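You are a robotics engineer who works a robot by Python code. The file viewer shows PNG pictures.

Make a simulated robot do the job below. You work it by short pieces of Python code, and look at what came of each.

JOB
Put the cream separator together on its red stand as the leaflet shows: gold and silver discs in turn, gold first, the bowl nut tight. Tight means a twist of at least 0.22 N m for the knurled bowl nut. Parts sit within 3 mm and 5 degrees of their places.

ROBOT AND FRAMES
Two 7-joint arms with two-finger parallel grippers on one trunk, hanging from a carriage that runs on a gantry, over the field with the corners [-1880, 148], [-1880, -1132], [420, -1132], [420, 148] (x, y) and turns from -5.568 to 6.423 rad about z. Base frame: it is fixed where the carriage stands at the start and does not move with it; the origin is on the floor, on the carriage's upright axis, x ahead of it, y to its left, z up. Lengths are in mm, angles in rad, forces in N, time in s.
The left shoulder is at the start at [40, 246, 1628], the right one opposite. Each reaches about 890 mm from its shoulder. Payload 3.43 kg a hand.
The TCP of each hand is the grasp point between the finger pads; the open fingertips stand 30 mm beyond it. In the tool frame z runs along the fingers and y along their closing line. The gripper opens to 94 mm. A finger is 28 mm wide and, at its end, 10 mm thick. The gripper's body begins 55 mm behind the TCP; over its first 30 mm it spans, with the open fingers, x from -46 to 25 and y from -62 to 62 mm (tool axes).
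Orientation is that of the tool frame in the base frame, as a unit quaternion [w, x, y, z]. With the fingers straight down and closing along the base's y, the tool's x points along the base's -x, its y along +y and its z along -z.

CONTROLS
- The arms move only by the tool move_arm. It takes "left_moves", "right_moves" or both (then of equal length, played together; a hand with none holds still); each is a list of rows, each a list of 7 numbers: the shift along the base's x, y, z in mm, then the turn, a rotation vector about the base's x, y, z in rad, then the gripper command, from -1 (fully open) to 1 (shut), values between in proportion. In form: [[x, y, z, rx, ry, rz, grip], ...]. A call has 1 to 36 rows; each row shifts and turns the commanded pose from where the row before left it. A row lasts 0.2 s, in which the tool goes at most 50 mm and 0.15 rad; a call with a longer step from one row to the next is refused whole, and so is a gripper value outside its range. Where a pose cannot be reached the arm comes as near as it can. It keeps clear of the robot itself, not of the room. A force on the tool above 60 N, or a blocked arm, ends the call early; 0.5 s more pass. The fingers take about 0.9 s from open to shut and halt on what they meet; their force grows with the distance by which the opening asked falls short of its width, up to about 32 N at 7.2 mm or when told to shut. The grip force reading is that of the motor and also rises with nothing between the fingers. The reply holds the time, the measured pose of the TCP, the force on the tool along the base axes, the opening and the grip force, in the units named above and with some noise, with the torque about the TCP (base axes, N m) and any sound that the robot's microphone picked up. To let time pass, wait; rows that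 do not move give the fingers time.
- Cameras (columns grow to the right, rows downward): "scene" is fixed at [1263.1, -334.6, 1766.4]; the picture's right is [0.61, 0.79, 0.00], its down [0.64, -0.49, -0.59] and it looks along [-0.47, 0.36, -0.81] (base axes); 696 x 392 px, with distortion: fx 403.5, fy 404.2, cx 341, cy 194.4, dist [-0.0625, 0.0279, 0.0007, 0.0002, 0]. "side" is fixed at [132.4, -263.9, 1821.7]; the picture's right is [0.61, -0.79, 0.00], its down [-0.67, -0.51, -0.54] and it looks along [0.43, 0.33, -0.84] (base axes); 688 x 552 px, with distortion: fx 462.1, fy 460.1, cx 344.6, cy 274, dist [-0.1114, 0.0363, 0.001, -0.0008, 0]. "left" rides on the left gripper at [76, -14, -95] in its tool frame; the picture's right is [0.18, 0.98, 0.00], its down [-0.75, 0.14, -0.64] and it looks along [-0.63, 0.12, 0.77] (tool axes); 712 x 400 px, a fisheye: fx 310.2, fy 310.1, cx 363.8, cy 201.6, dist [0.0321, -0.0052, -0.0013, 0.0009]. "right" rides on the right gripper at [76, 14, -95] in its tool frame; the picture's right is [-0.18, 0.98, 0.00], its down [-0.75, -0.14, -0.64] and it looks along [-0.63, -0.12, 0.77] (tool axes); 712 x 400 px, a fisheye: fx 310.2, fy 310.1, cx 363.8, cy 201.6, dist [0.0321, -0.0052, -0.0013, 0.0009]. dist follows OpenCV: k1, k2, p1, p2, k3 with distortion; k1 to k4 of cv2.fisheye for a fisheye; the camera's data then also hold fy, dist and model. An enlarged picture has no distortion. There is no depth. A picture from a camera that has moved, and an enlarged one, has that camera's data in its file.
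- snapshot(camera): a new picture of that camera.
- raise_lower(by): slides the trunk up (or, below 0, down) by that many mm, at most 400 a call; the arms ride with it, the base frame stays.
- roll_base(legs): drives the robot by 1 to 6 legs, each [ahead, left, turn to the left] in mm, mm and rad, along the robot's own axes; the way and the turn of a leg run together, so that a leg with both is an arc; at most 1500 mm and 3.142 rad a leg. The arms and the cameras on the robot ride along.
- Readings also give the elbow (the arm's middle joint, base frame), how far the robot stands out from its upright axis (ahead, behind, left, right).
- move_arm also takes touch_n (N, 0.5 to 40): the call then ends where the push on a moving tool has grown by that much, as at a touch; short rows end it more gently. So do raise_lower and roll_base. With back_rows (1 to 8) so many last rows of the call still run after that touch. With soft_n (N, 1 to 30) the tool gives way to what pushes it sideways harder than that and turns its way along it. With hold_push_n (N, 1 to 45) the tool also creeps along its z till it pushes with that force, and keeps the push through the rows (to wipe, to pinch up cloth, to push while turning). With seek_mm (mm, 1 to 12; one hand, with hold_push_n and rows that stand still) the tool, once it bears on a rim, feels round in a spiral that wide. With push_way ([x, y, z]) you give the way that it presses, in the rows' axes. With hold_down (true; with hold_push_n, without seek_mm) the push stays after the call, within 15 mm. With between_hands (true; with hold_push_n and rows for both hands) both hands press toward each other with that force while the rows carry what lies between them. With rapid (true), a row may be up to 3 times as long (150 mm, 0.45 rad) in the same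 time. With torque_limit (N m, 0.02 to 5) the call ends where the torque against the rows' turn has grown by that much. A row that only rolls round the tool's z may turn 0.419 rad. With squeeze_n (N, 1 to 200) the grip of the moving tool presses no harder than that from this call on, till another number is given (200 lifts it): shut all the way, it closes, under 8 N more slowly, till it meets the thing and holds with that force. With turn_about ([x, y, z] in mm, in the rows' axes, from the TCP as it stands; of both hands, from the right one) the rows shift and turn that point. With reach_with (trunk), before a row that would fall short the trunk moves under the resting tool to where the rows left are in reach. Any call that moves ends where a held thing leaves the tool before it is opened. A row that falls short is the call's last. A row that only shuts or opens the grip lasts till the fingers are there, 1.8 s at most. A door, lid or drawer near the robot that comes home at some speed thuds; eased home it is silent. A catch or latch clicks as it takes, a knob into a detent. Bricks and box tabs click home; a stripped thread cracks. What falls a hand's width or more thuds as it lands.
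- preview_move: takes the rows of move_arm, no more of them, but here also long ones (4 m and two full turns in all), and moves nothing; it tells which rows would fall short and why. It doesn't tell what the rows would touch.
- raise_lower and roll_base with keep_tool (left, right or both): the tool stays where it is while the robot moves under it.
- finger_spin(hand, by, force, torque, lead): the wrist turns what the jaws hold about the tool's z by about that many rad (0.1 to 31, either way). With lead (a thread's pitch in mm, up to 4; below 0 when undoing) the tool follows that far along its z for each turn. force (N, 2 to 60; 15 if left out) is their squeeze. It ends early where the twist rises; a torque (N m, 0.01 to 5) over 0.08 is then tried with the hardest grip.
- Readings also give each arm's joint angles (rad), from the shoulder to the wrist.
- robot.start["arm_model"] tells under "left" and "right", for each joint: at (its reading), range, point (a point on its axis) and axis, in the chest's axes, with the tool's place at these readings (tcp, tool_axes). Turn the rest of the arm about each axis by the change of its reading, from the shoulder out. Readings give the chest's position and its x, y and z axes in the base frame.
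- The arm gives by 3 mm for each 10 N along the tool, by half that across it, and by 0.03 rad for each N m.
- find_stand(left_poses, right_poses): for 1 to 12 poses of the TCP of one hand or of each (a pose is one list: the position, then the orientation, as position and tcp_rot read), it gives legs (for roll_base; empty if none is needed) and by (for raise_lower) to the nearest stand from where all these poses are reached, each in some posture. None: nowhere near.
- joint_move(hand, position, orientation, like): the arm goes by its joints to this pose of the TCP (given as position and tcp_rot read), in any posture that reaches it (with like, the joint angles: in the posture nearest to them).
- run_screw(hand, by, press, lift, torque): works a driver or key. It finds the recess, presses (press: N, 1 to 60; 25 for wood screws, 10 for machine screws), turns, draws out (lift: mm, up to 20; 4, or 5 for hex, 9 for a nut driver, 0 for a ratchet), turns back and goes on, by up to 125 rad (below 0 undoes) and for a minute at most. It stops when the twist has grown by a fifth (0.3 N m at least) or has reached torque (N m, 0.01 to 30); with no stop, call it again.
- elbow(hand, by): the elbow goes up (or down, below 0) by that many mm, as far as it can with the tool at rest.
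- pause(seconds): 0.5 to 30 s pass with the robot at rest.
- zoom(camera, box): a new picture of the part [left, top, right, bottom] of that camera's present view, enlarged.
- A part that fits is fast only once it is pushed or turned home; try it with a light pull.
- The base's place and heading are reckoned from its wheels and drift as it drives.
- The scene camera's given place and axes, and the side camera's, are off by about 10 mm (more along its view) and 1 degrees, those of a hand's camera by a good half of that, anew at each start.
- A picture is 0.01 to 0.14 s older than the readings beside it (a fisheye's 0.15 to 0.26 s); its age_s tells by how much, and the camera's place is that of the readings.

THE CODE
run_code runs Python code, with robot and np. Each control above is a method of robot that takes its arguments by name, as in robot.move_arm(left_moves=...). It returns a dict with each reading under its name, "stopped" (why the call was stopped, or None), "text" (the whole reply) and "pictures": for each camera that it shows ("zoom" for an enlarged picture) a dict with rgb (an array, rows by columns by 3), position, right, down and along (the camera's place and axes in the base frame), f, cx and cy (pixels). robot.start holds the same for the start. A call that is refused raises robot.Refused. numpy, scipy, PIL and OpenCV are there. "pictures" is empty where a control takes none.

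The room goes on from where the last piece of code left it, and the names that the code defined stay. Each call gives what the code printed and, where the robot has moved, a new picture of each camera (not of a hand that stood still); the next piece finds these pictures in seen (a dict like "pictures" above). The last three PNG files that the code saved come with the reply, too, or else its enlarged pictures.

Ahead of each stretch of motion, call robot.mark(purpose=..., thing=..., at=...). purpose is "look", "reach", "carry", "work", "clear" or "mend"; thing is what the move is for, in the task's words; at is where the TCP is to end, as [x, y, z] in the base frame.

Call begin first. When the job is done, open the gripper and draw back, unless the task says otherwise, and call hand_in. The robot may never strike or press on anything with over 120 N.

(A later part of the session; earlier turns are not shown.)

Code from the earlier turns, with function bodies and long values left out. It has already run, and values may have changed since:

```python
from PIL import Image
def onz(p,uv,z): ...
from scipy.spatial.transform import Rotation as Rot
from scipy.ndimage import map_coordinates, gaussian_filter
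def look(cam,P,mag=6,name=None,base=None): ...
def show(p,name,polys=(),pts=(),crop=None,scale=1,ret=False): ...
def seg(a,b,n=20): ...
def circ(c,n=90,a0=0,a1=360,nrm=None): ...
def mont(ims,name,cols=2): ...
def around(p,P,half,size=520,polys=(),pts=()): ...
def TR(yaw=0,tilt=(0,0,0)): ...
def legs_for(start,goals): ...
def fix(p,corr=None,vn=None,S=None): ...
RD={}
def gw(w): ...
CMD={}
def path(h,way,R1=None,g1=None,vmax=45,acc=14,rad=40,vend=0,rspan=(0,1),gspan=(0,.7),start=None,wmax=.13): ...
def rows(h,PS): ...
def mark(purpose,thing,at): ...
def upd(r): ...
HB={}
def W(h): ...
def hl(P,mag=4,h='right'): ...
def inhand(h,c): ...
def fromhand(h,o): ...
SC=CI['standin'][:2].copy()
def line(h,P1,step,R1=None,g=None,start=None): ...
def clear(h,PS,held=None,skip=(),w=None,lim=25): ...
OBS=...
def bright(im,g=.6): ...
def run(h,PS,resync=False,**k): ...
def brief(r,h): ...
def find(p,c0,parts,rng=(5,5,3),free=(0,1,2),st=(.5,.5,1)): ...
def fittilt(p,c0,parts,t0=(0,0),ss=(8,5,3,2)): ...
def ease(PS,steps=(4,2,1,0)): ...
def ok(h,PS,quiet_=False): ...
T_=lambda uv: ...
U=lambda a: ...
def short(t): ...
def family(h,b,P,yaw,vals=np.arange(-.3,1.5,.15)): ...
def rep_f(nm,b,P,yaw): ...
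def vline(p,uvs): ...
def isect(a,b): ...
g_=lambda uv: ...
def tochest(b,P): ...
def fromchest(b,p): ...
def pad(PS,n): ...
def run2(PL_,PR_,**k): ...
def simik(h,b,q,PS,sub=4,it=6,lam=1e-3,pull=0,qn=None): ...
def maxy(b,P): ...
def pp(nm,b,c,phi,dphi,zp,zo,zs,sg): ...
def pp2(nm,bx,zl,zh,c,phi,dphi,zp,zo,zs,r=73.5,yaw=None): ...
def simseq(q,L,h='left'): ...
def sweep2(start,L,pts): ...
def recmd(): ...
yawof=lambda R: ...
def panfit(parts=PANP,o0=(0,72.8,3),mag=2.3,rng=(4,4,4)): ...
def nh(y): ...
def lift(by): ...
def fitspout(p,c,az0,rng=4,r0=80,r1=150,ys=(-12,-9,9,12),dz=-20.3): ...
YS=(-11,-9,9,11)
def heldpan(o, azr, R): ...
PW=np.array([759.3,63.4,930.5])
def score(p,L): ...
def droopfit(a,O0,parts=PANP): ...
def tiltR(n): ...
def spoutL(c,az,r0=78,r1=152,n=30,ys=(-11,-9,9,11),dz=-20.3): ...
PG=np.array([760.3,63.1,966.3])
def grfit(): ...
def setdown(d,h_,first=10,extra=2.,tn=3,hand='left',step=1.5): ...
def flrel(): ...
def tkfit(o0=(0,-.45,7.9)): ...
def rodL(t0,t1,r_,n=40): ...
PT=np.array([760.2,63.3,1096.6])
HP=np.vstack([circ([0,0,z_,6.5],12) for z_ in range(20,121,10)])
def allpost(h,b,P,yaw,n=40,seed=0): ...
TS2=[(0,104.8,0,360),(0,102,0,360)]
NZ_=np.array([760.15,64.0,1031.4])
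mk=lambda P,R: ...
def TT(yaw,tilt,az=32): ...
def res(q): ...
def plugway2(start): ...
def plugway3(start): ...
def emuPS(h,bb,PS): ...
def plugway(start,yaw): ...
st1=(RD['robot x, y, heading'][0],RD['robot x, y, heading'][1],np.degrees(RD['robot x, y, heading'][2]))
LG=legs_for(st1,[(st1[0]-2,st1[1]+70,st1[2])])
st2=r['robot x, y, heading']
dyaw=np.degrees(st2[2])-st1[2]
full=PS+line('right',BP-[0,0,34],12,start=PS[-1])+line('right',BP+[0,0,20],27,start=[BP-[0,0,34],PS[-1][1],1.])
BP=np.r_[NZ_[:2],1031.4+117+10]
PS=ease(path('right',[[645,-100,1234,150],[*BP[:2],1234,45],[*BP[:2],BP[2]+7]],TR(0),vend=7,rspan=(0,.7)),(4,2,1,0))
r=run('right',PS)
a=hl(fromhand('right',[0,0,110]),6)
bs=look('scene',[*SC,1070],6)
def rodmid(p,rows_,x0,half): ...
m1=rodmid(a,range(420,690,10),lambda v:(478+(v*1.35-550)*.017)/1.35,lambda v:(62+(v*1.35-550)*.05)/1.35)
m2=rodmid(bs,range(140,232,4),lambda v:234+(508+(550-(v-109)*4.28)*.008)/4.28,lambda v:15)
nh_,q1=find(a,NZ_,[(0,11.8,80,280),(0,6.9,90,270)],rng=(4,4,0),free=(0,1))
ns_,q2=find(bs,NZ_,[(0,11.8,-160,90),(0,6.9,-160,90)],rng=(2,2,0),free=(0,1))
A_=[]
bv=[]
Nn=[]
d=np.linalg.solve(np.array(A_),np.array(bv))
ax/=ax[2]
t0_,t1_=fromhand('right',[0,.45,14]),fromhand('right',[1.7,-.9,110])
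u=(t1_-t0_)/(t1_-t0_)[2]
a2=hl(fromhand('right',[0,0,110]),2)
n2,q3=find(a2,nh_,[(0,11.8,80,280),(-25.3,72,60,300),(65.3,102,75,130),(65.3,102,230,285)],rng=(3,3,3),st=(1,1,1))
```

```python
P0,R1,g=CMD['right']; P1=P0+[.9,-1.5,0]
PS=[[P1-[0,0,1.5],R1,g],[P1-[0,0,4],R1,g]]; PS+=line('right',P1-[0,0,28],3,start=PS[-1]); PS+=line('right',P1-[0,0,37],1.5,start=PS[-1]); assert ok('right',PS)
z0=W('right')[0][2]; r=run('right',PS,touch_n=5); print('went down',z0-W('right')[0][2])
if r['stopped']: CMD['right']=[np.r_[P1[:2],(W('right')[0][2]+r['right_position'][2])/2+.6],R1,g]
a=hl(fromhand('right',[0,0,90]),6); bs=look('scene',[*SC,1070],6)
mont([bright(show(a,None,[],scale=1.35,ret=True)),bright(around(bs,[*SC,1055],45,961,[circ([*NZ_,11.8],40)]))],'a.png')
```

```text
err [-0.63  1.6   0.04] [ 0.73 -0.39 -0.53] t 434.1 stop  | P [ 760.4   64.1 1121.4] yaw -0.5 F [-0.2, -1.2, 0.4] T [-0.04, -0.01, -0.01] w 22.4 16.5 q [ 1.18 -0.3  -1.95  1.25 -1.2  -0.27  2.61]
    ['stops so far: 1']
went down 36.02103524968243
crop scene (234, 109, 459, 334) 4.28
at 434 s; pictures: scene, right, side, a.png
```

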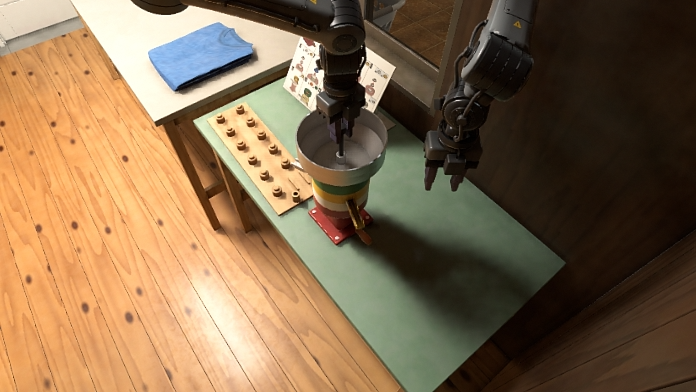

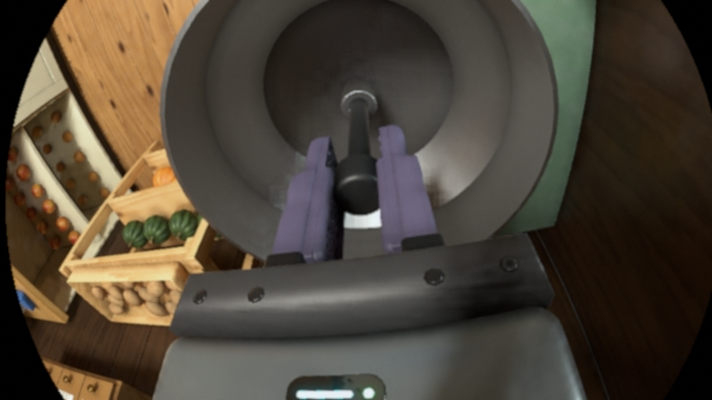

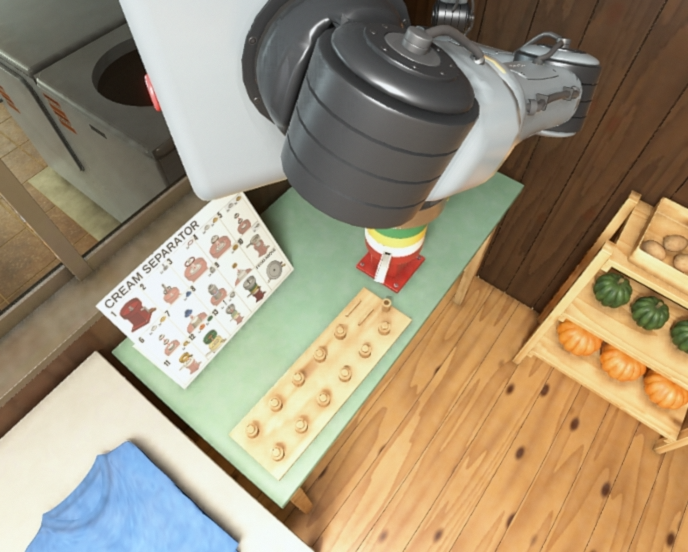

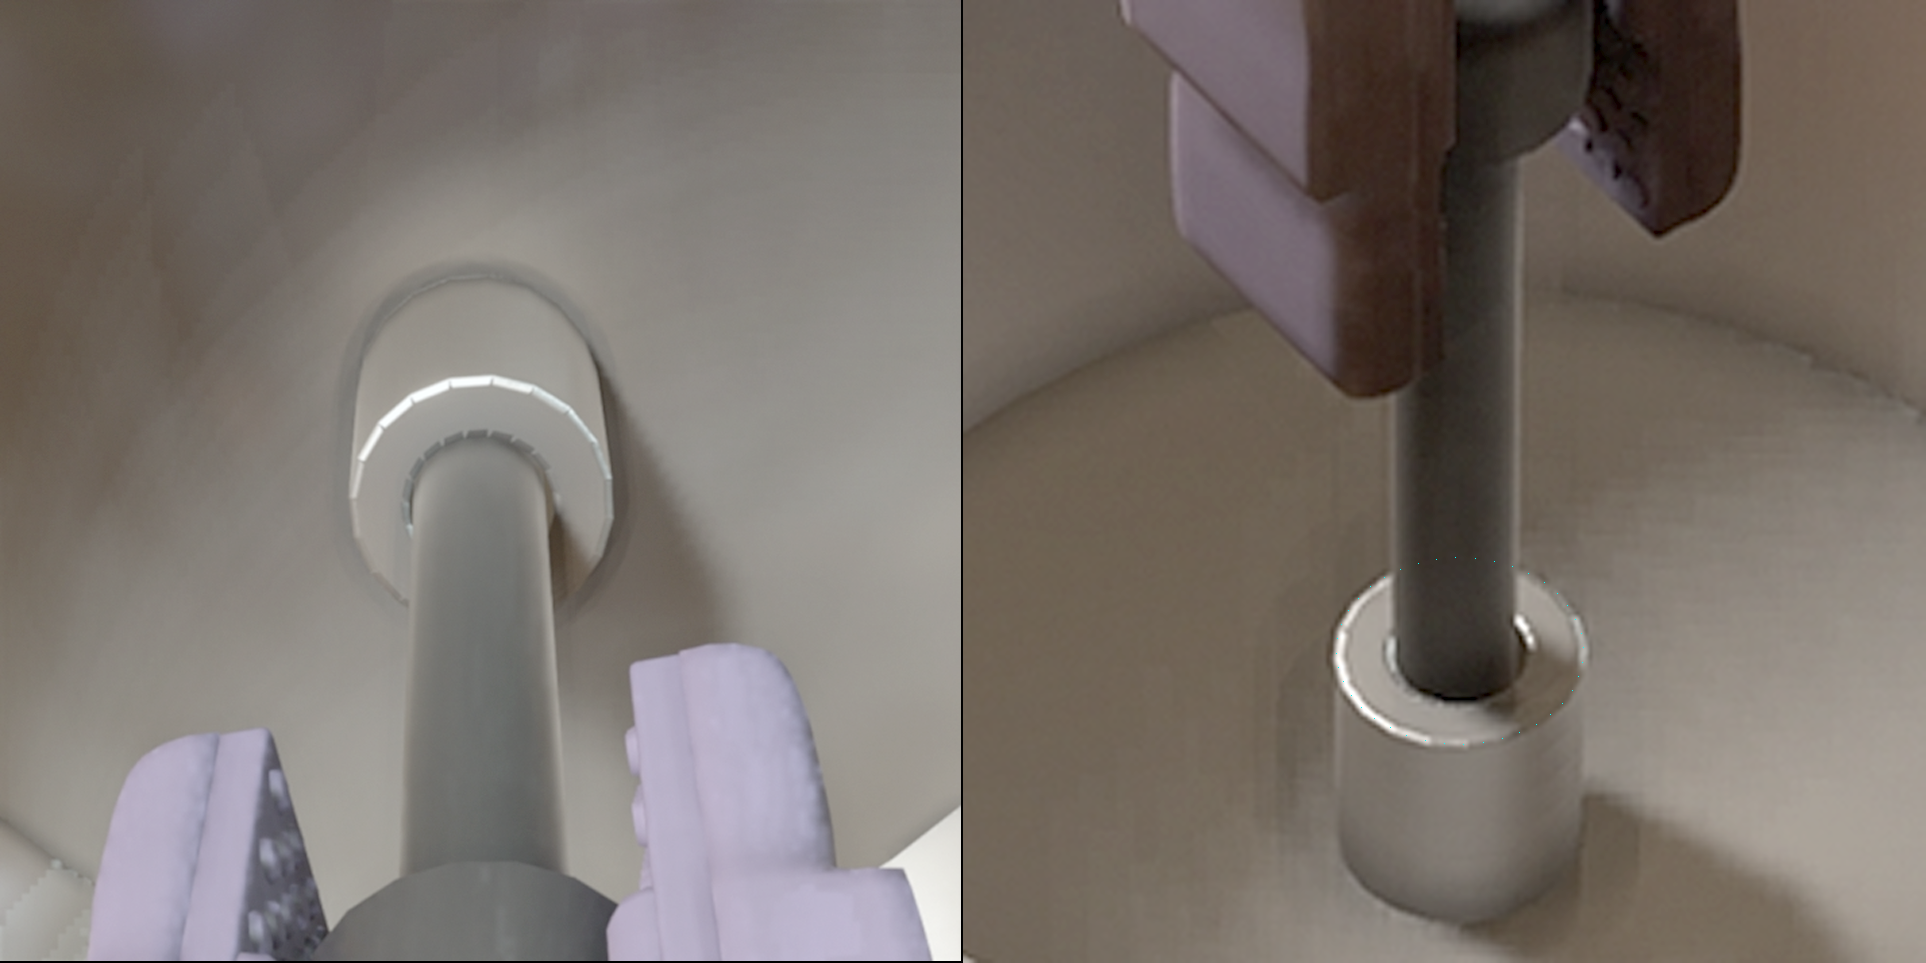

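```python
P0,R1,g=CMD['right']; PS=line('right',P0-[0,0,8],1); assert ok('right',PS)
z0=W('right')[0][2]; r=run('right',PS,touch_n=3); print('went down',z0-W('right')[0][2],r['stopped'])
if r['stopped']: CMD['right']=[np.r_[P0[:2],(W('right')[0][2]+r['right_position'][2])/2+.3],R1,g]
a2=hl(fromhand('right',[0,0,110]),2); n2,q3=find(a2,nh_,[(0,11.8,80,280),(-25.3,72,60,300),(65.3,102,75,130),(65.3,102,230,285)],rng=(3,3,3),st=(1,1,1)); print('tank by hand cam',n2,q3,'in hand',inhand('right',n2))
a=hl(fromhand('right',[0,0,40]),4); Image.fromarray(bright(a['rgb'])).save('a.png')
```

```text
err [-0.65  1.74  8.12] [ 0.74 -0.38 -0.51] t 435.2 stop stopped in row 3 (right hand): the force on the tool changed by as much as was asked; the commanded pose now l | P [ 760.4   64.2 1121.5] yaw -0.5 F [0.1, 0.3, 0.3] T [0.0, 0.02, 0.01] w 22.4 16.2 q [ 1.18 -0.3  -1.95  1.25 -1.2  -0.27  2.61]
    ['stops so far: 1']
went down -0.07942785587283652 stopped in row 3 (right hand): the force on the tool changed by as much as was asked; the commanded pose now lies on the row's line, as far along as the tool got
tank by hand cam [ 760.62   65.2  1032.2 ] 0.6458333333333334 in hand [ 0.37 -0.2  89.33]
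at 435 s; pictures: scene, side, a.png
```

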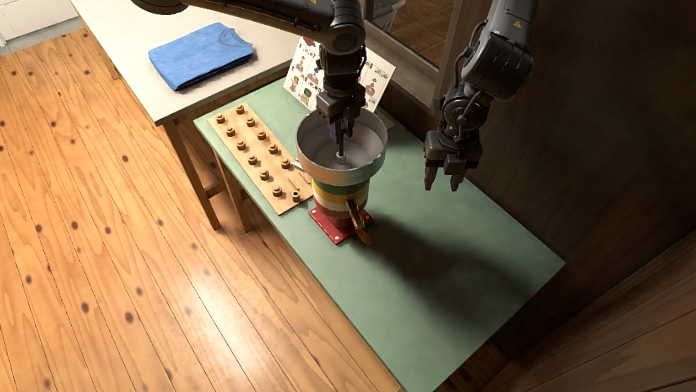

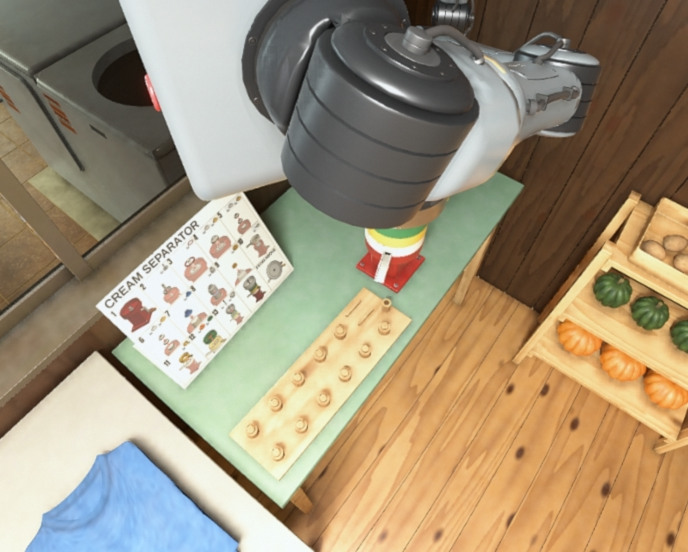

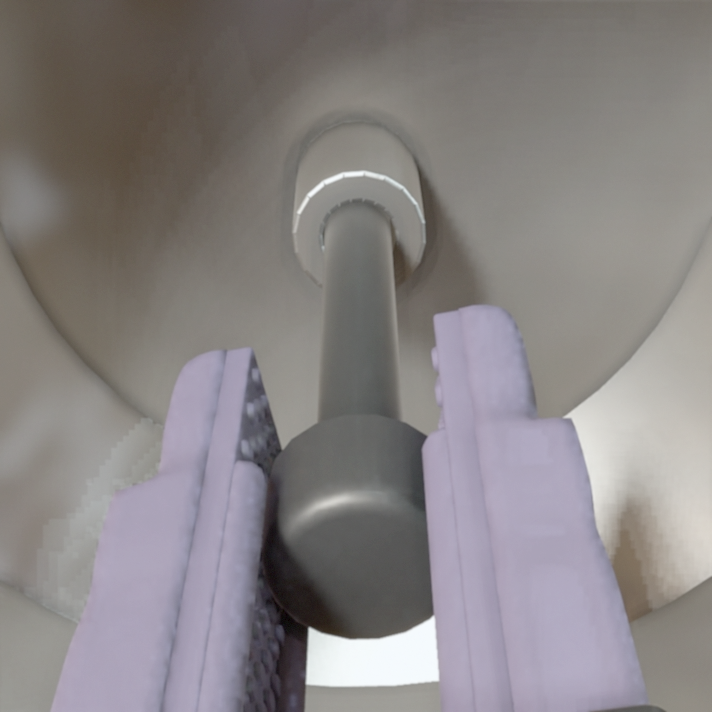

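```python
P,R1,g=CMD['right']; OBS['plugin']=(*NZ_[:2],1030,1125,13)
END=np.array([610,-230,1175.])
mark('clear','plug',END); r=run('right',[[P,R1,gw(50)]])
PR_=path('right',[[*P[:2],1190,28],END],TR(-7),-1,gspan=(.2,1),rspan=(.3,1),vmax=40); clear('right',PR_,lim=25)
PL_=[[CMD['left'][0],CMD['left'][1],CMD['left'][2] if i<3 else -1.] for i in range(len(PR_))]
r=run2(PL_,PR_); print([l for l in r['text'].split('\n') if not l.startswith(('left_','right_'))])
```

```text
err [-0.66  1.74 -0.3 ] [ 0.74 -0.37 -0.52] t 435.9 stop  | P [ 760.4   64.2 1121.4] yaw -0.5 F [0.0, -0.1, -0.1] T [-0.02, 0.0, 0.01] w 49.8 0.1 q [ 1.18 -0.3  -1.95  1.25 -1.2  -0.27  2.61]
    ['stops so far: 1']
clearance {('fingers', 'plugin'): (10.5, 0)}
left err [-1.01  1.42  0.25] [-0.12 -0.22  0.08] t 439.3 stop  | P [1002.5  131.4 1138.2] yaw -39.8 F [-0.6, 0.5, -0.2] T [-0.02, -0.01, -0.04] w 94.0 0.0 q [ 1.03  0.85 -1.42  1.43 -1.25 -0.3   1.91]
    ['stops so far: 1']
  elbow [883.7, 376.3, 1495.8]
right err [-1.19  2.79 -1.28] [ 0.55 -0.72 -0.28] t 439.3 stop  | P [ 608.8 -227.2 1173.7] yaw -7.3 F [-0.7, 0.3, -0.6] T [0.02, -0.04, 0.02] w 93.9 0.1 q [ 1.39  0.7  -2.    2.1  -1.14 -0.39  2.49]
    ['stops so far: 1']
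  elbow [456.7, -446.5, 1555.0]
['time: 439.3', "left joints allow a turn about the tool's z of: [5.236, -1.222]", "right joints allow a turn about the tool's z of: [0.524, -5.585]", 'trunk travel left (down, up): [-773.0, 8.0]', 'robot x, y, heading: [417.9, 91.6, -0.538]', 'stands out: [549.0, 94.0, 554.0, 520.0]', 'chest position: [418.3, 92.8, 1617.6]', 'chest axes: [[0.8578, -0.514, 0.0], [0.514, 0.8578, 0.0001], [-0.0001, -0.0001, 1.0]]', 'stops so far: 1']
at 439 s; pictures: scene, right, left, side
```

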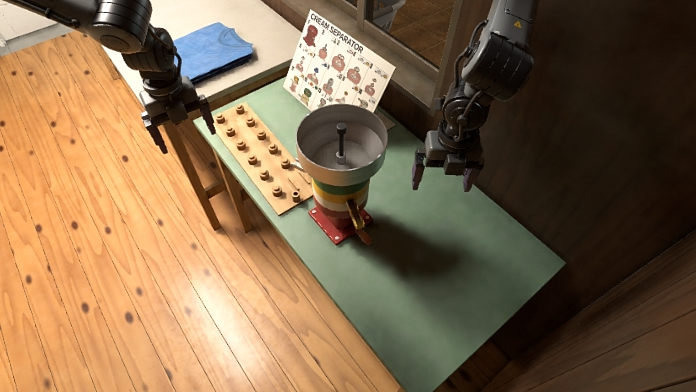

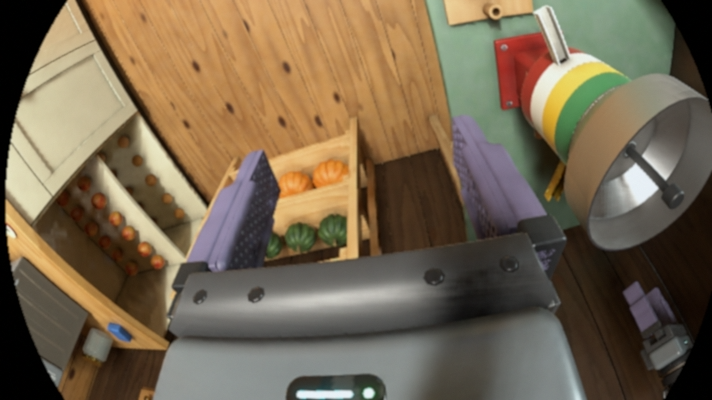

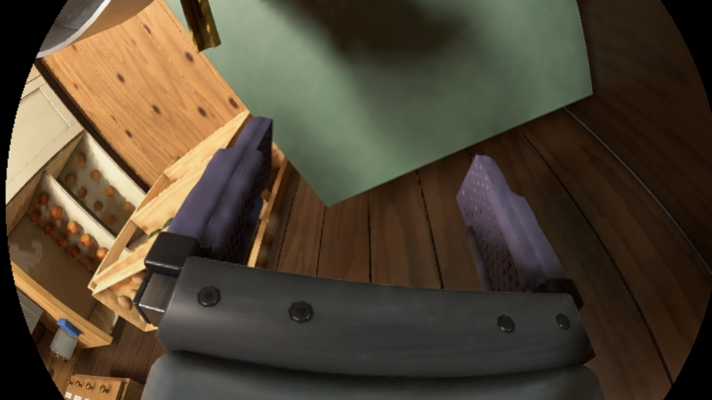

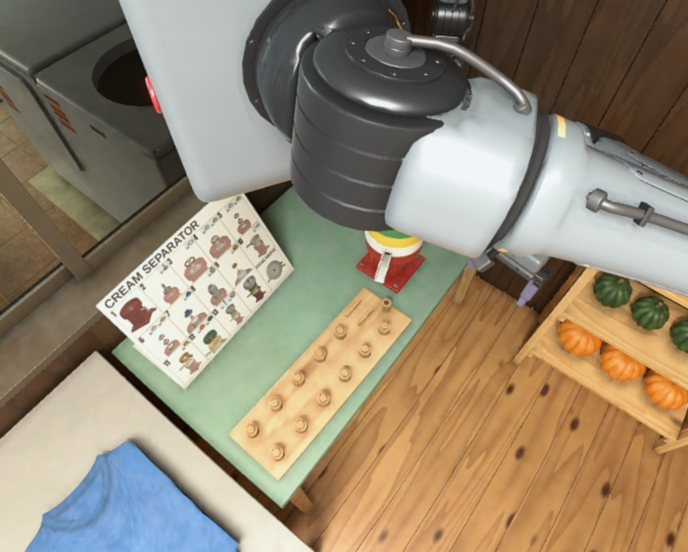

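```python
bs=look('scene',[*SC,1075],4.2); pt,q1=find(bs,PT,TS2,rng=(3,3,3)); print('tank rim',pt,q1,fittilt(bs,pt,TS2,ss=(4,3,2)))
bp=look('scene',[*SC,1085],6); pk,q2=find(bp,np.r_[NZ_[:2],1121],[(0,11.8,60,230),(-13,11.8,-120,40)],rng=(4,4,0),free=(0,1)); print('plug knob',pk,q2)
bg=look('scene',[*(SC+110*U(-20)),945],6); print('gold spout',fitspout(bg,PG,-20,ys=YS))
rw=look('right',[*(SC+90*U(200)),915],5,base=HB['right']); print('white spout',fitspout(rw,PW,200,ys=YS))
r1=look('right',[*SC,985],2.6,base=HB['right']); ov=look('scene',[*SC,985],2.4)
mont([bright(np.rot90(r1['rgb'],2).copy()),bright(show(rw,None,spoutL(PW,200),ret=True))],'a.png')
Image.fromarray(bright(show(ov,None,spoutL(PG,-20)+[circ([*NZ_[:2],1121,11.8],30)],scale=2,ret=True))).save('b.png')
Image.fromarray(bright(around(bp,[*SC,1085],55,900,[circ([*NZ_[:2],1121,11.8],30),seg(NZ_,NZ_+[0,0,90],30)]))).save('c.png')
```

```text
tank rim [ 760.34   63.93 1097.5 ] 0.9416666666666667 (array([ 760.34,   63.97, 1097.46,    0.  ,    0.  ]), 0.9333333333333333)
plug knob [ 757.72   65.92 1121.  ] 0.5666666666666667
gold spout (np.float64(-20.2), np.float64(0.262))
white spout (np.float64(200.1), np.float64(0.306))
crop scene (204, 53, 489, 339) 3.15
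at 439 s; pictures: a.png, b.png, c.png
```

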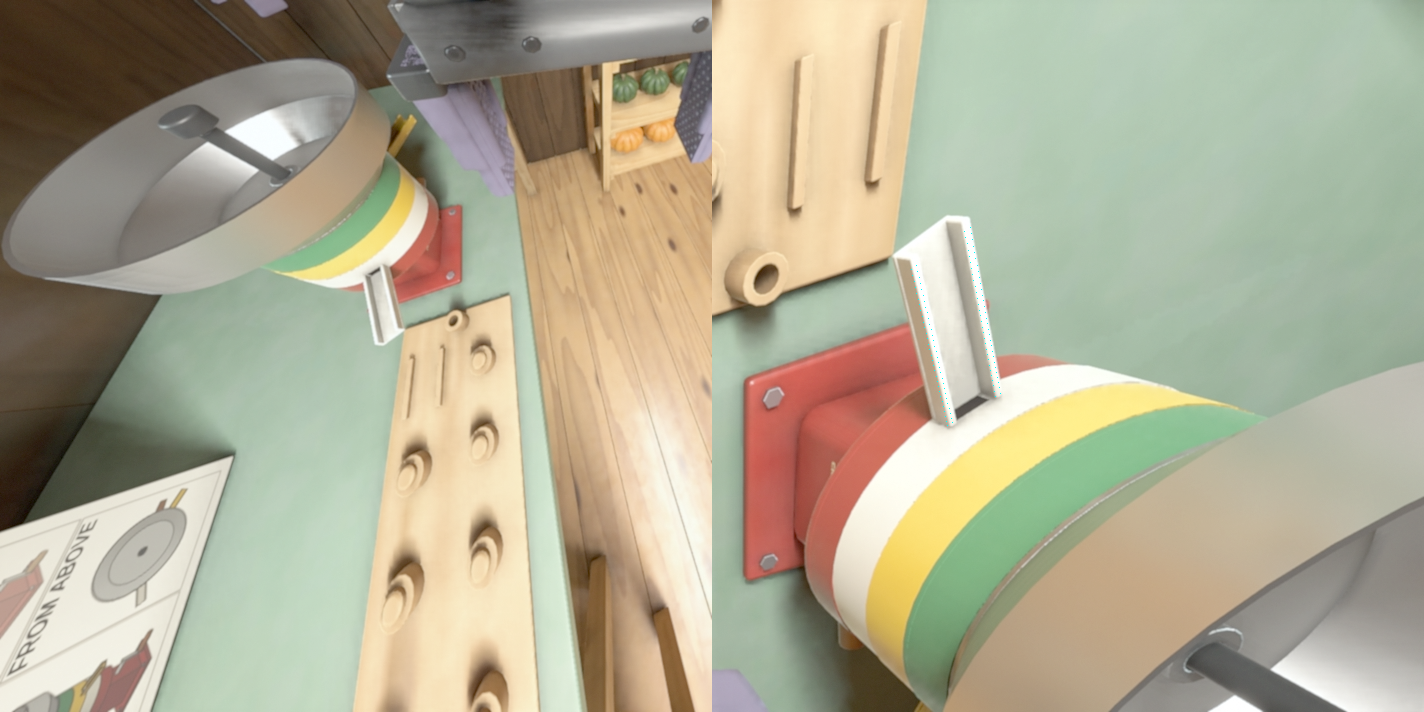

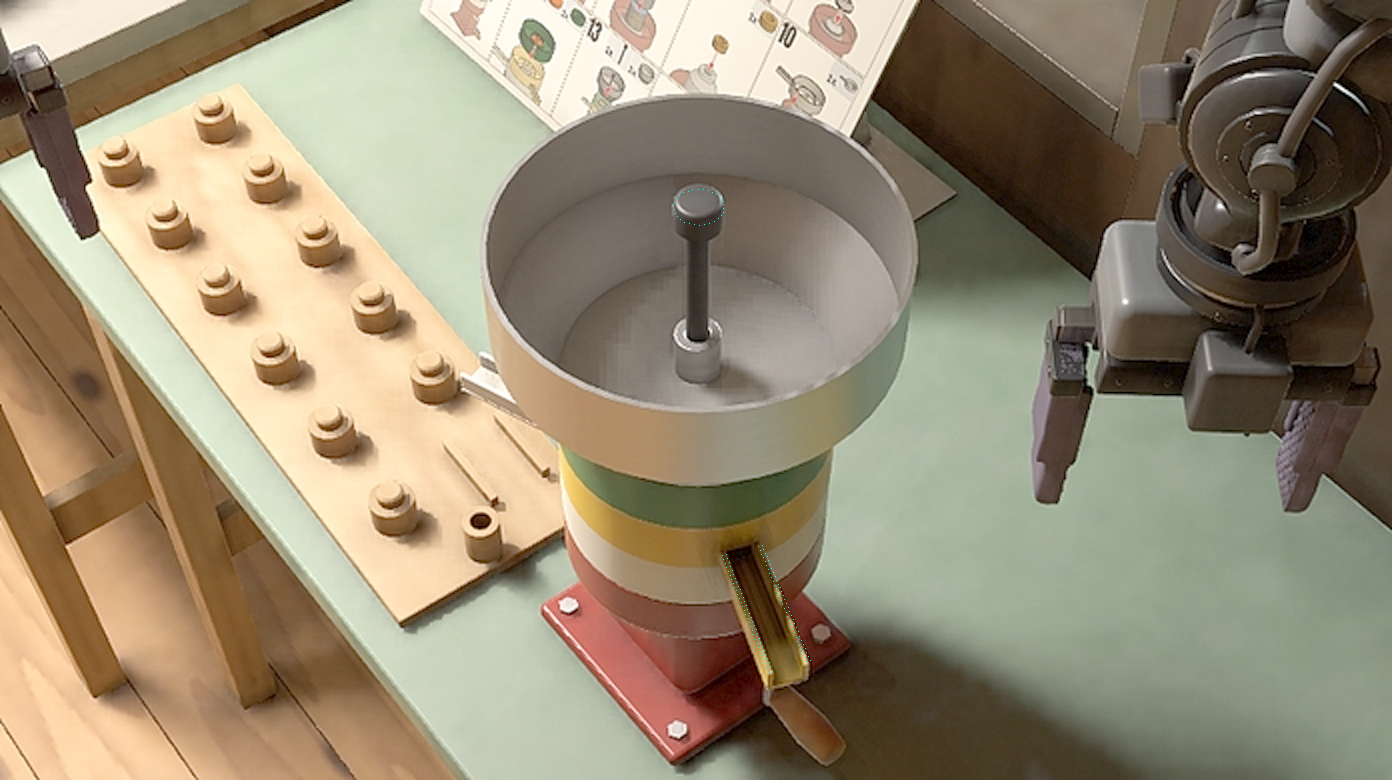

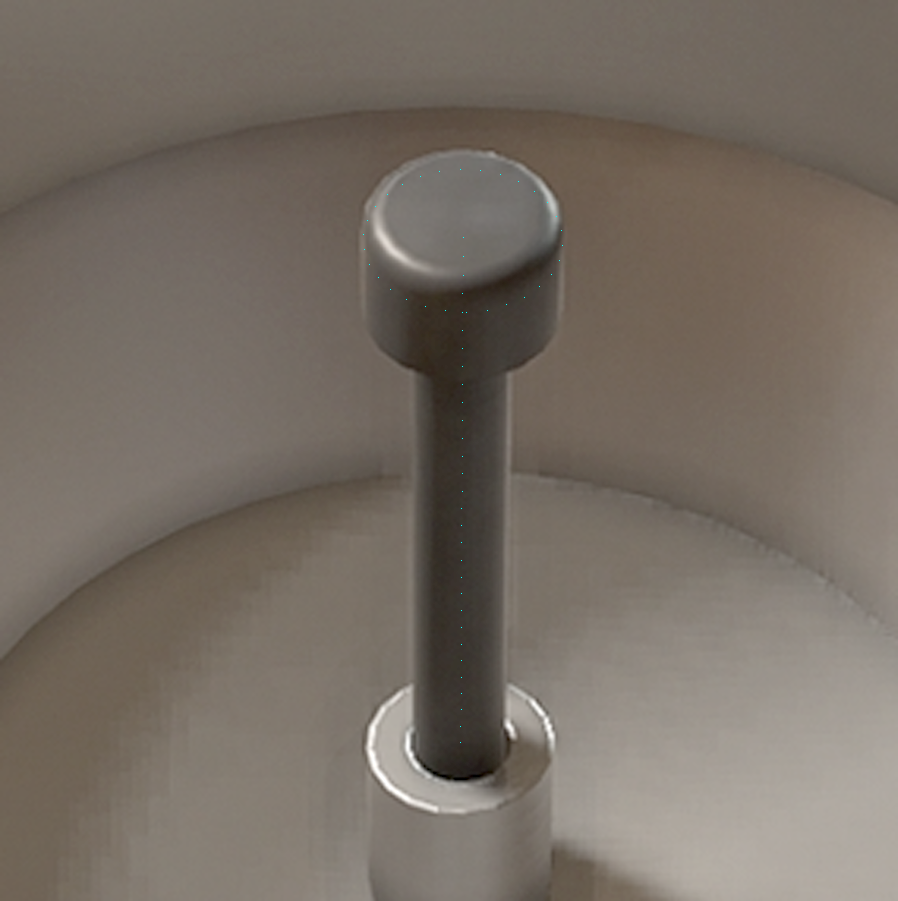

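```python
rp=look('right',[*SC,1080],6,base=HB['right'])
n3,q3=find(rp,NZ_,[(0,11.8,0,360),(65.8,104.8,-150,-80),(65.8,102,20,110)],rng=(3,3,3),st=(1,1,1)); print(n3,q3)
Image.fromarray(bright(np.rot90(show(rp,None,[circ([*n3[:2],n3[2]+92.8,11.8],40),circ([*n3[:2],n3[2]+79.5,11.8],40),circ([*n3,11.8],40),seg(n3,n3+[0,0,80],30)],scale=1.5,ret=True),1).copy())).save('a.png')
```

```text
[ 759.98   64.95 1030.29] 0.6555555555555556
at 439 s; pictures: a.png
```

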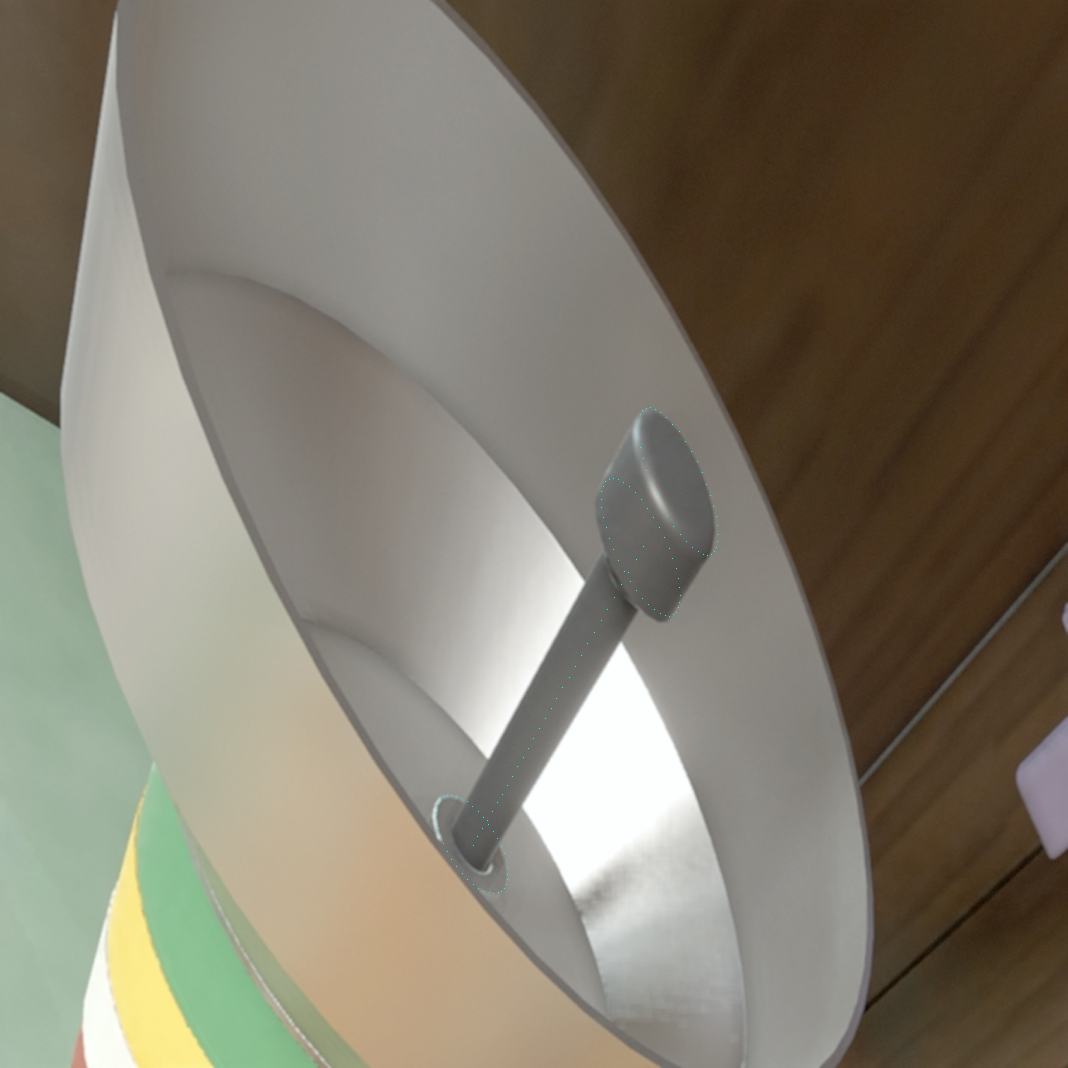

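Request:
hand_in()

```text
Handed in.
```

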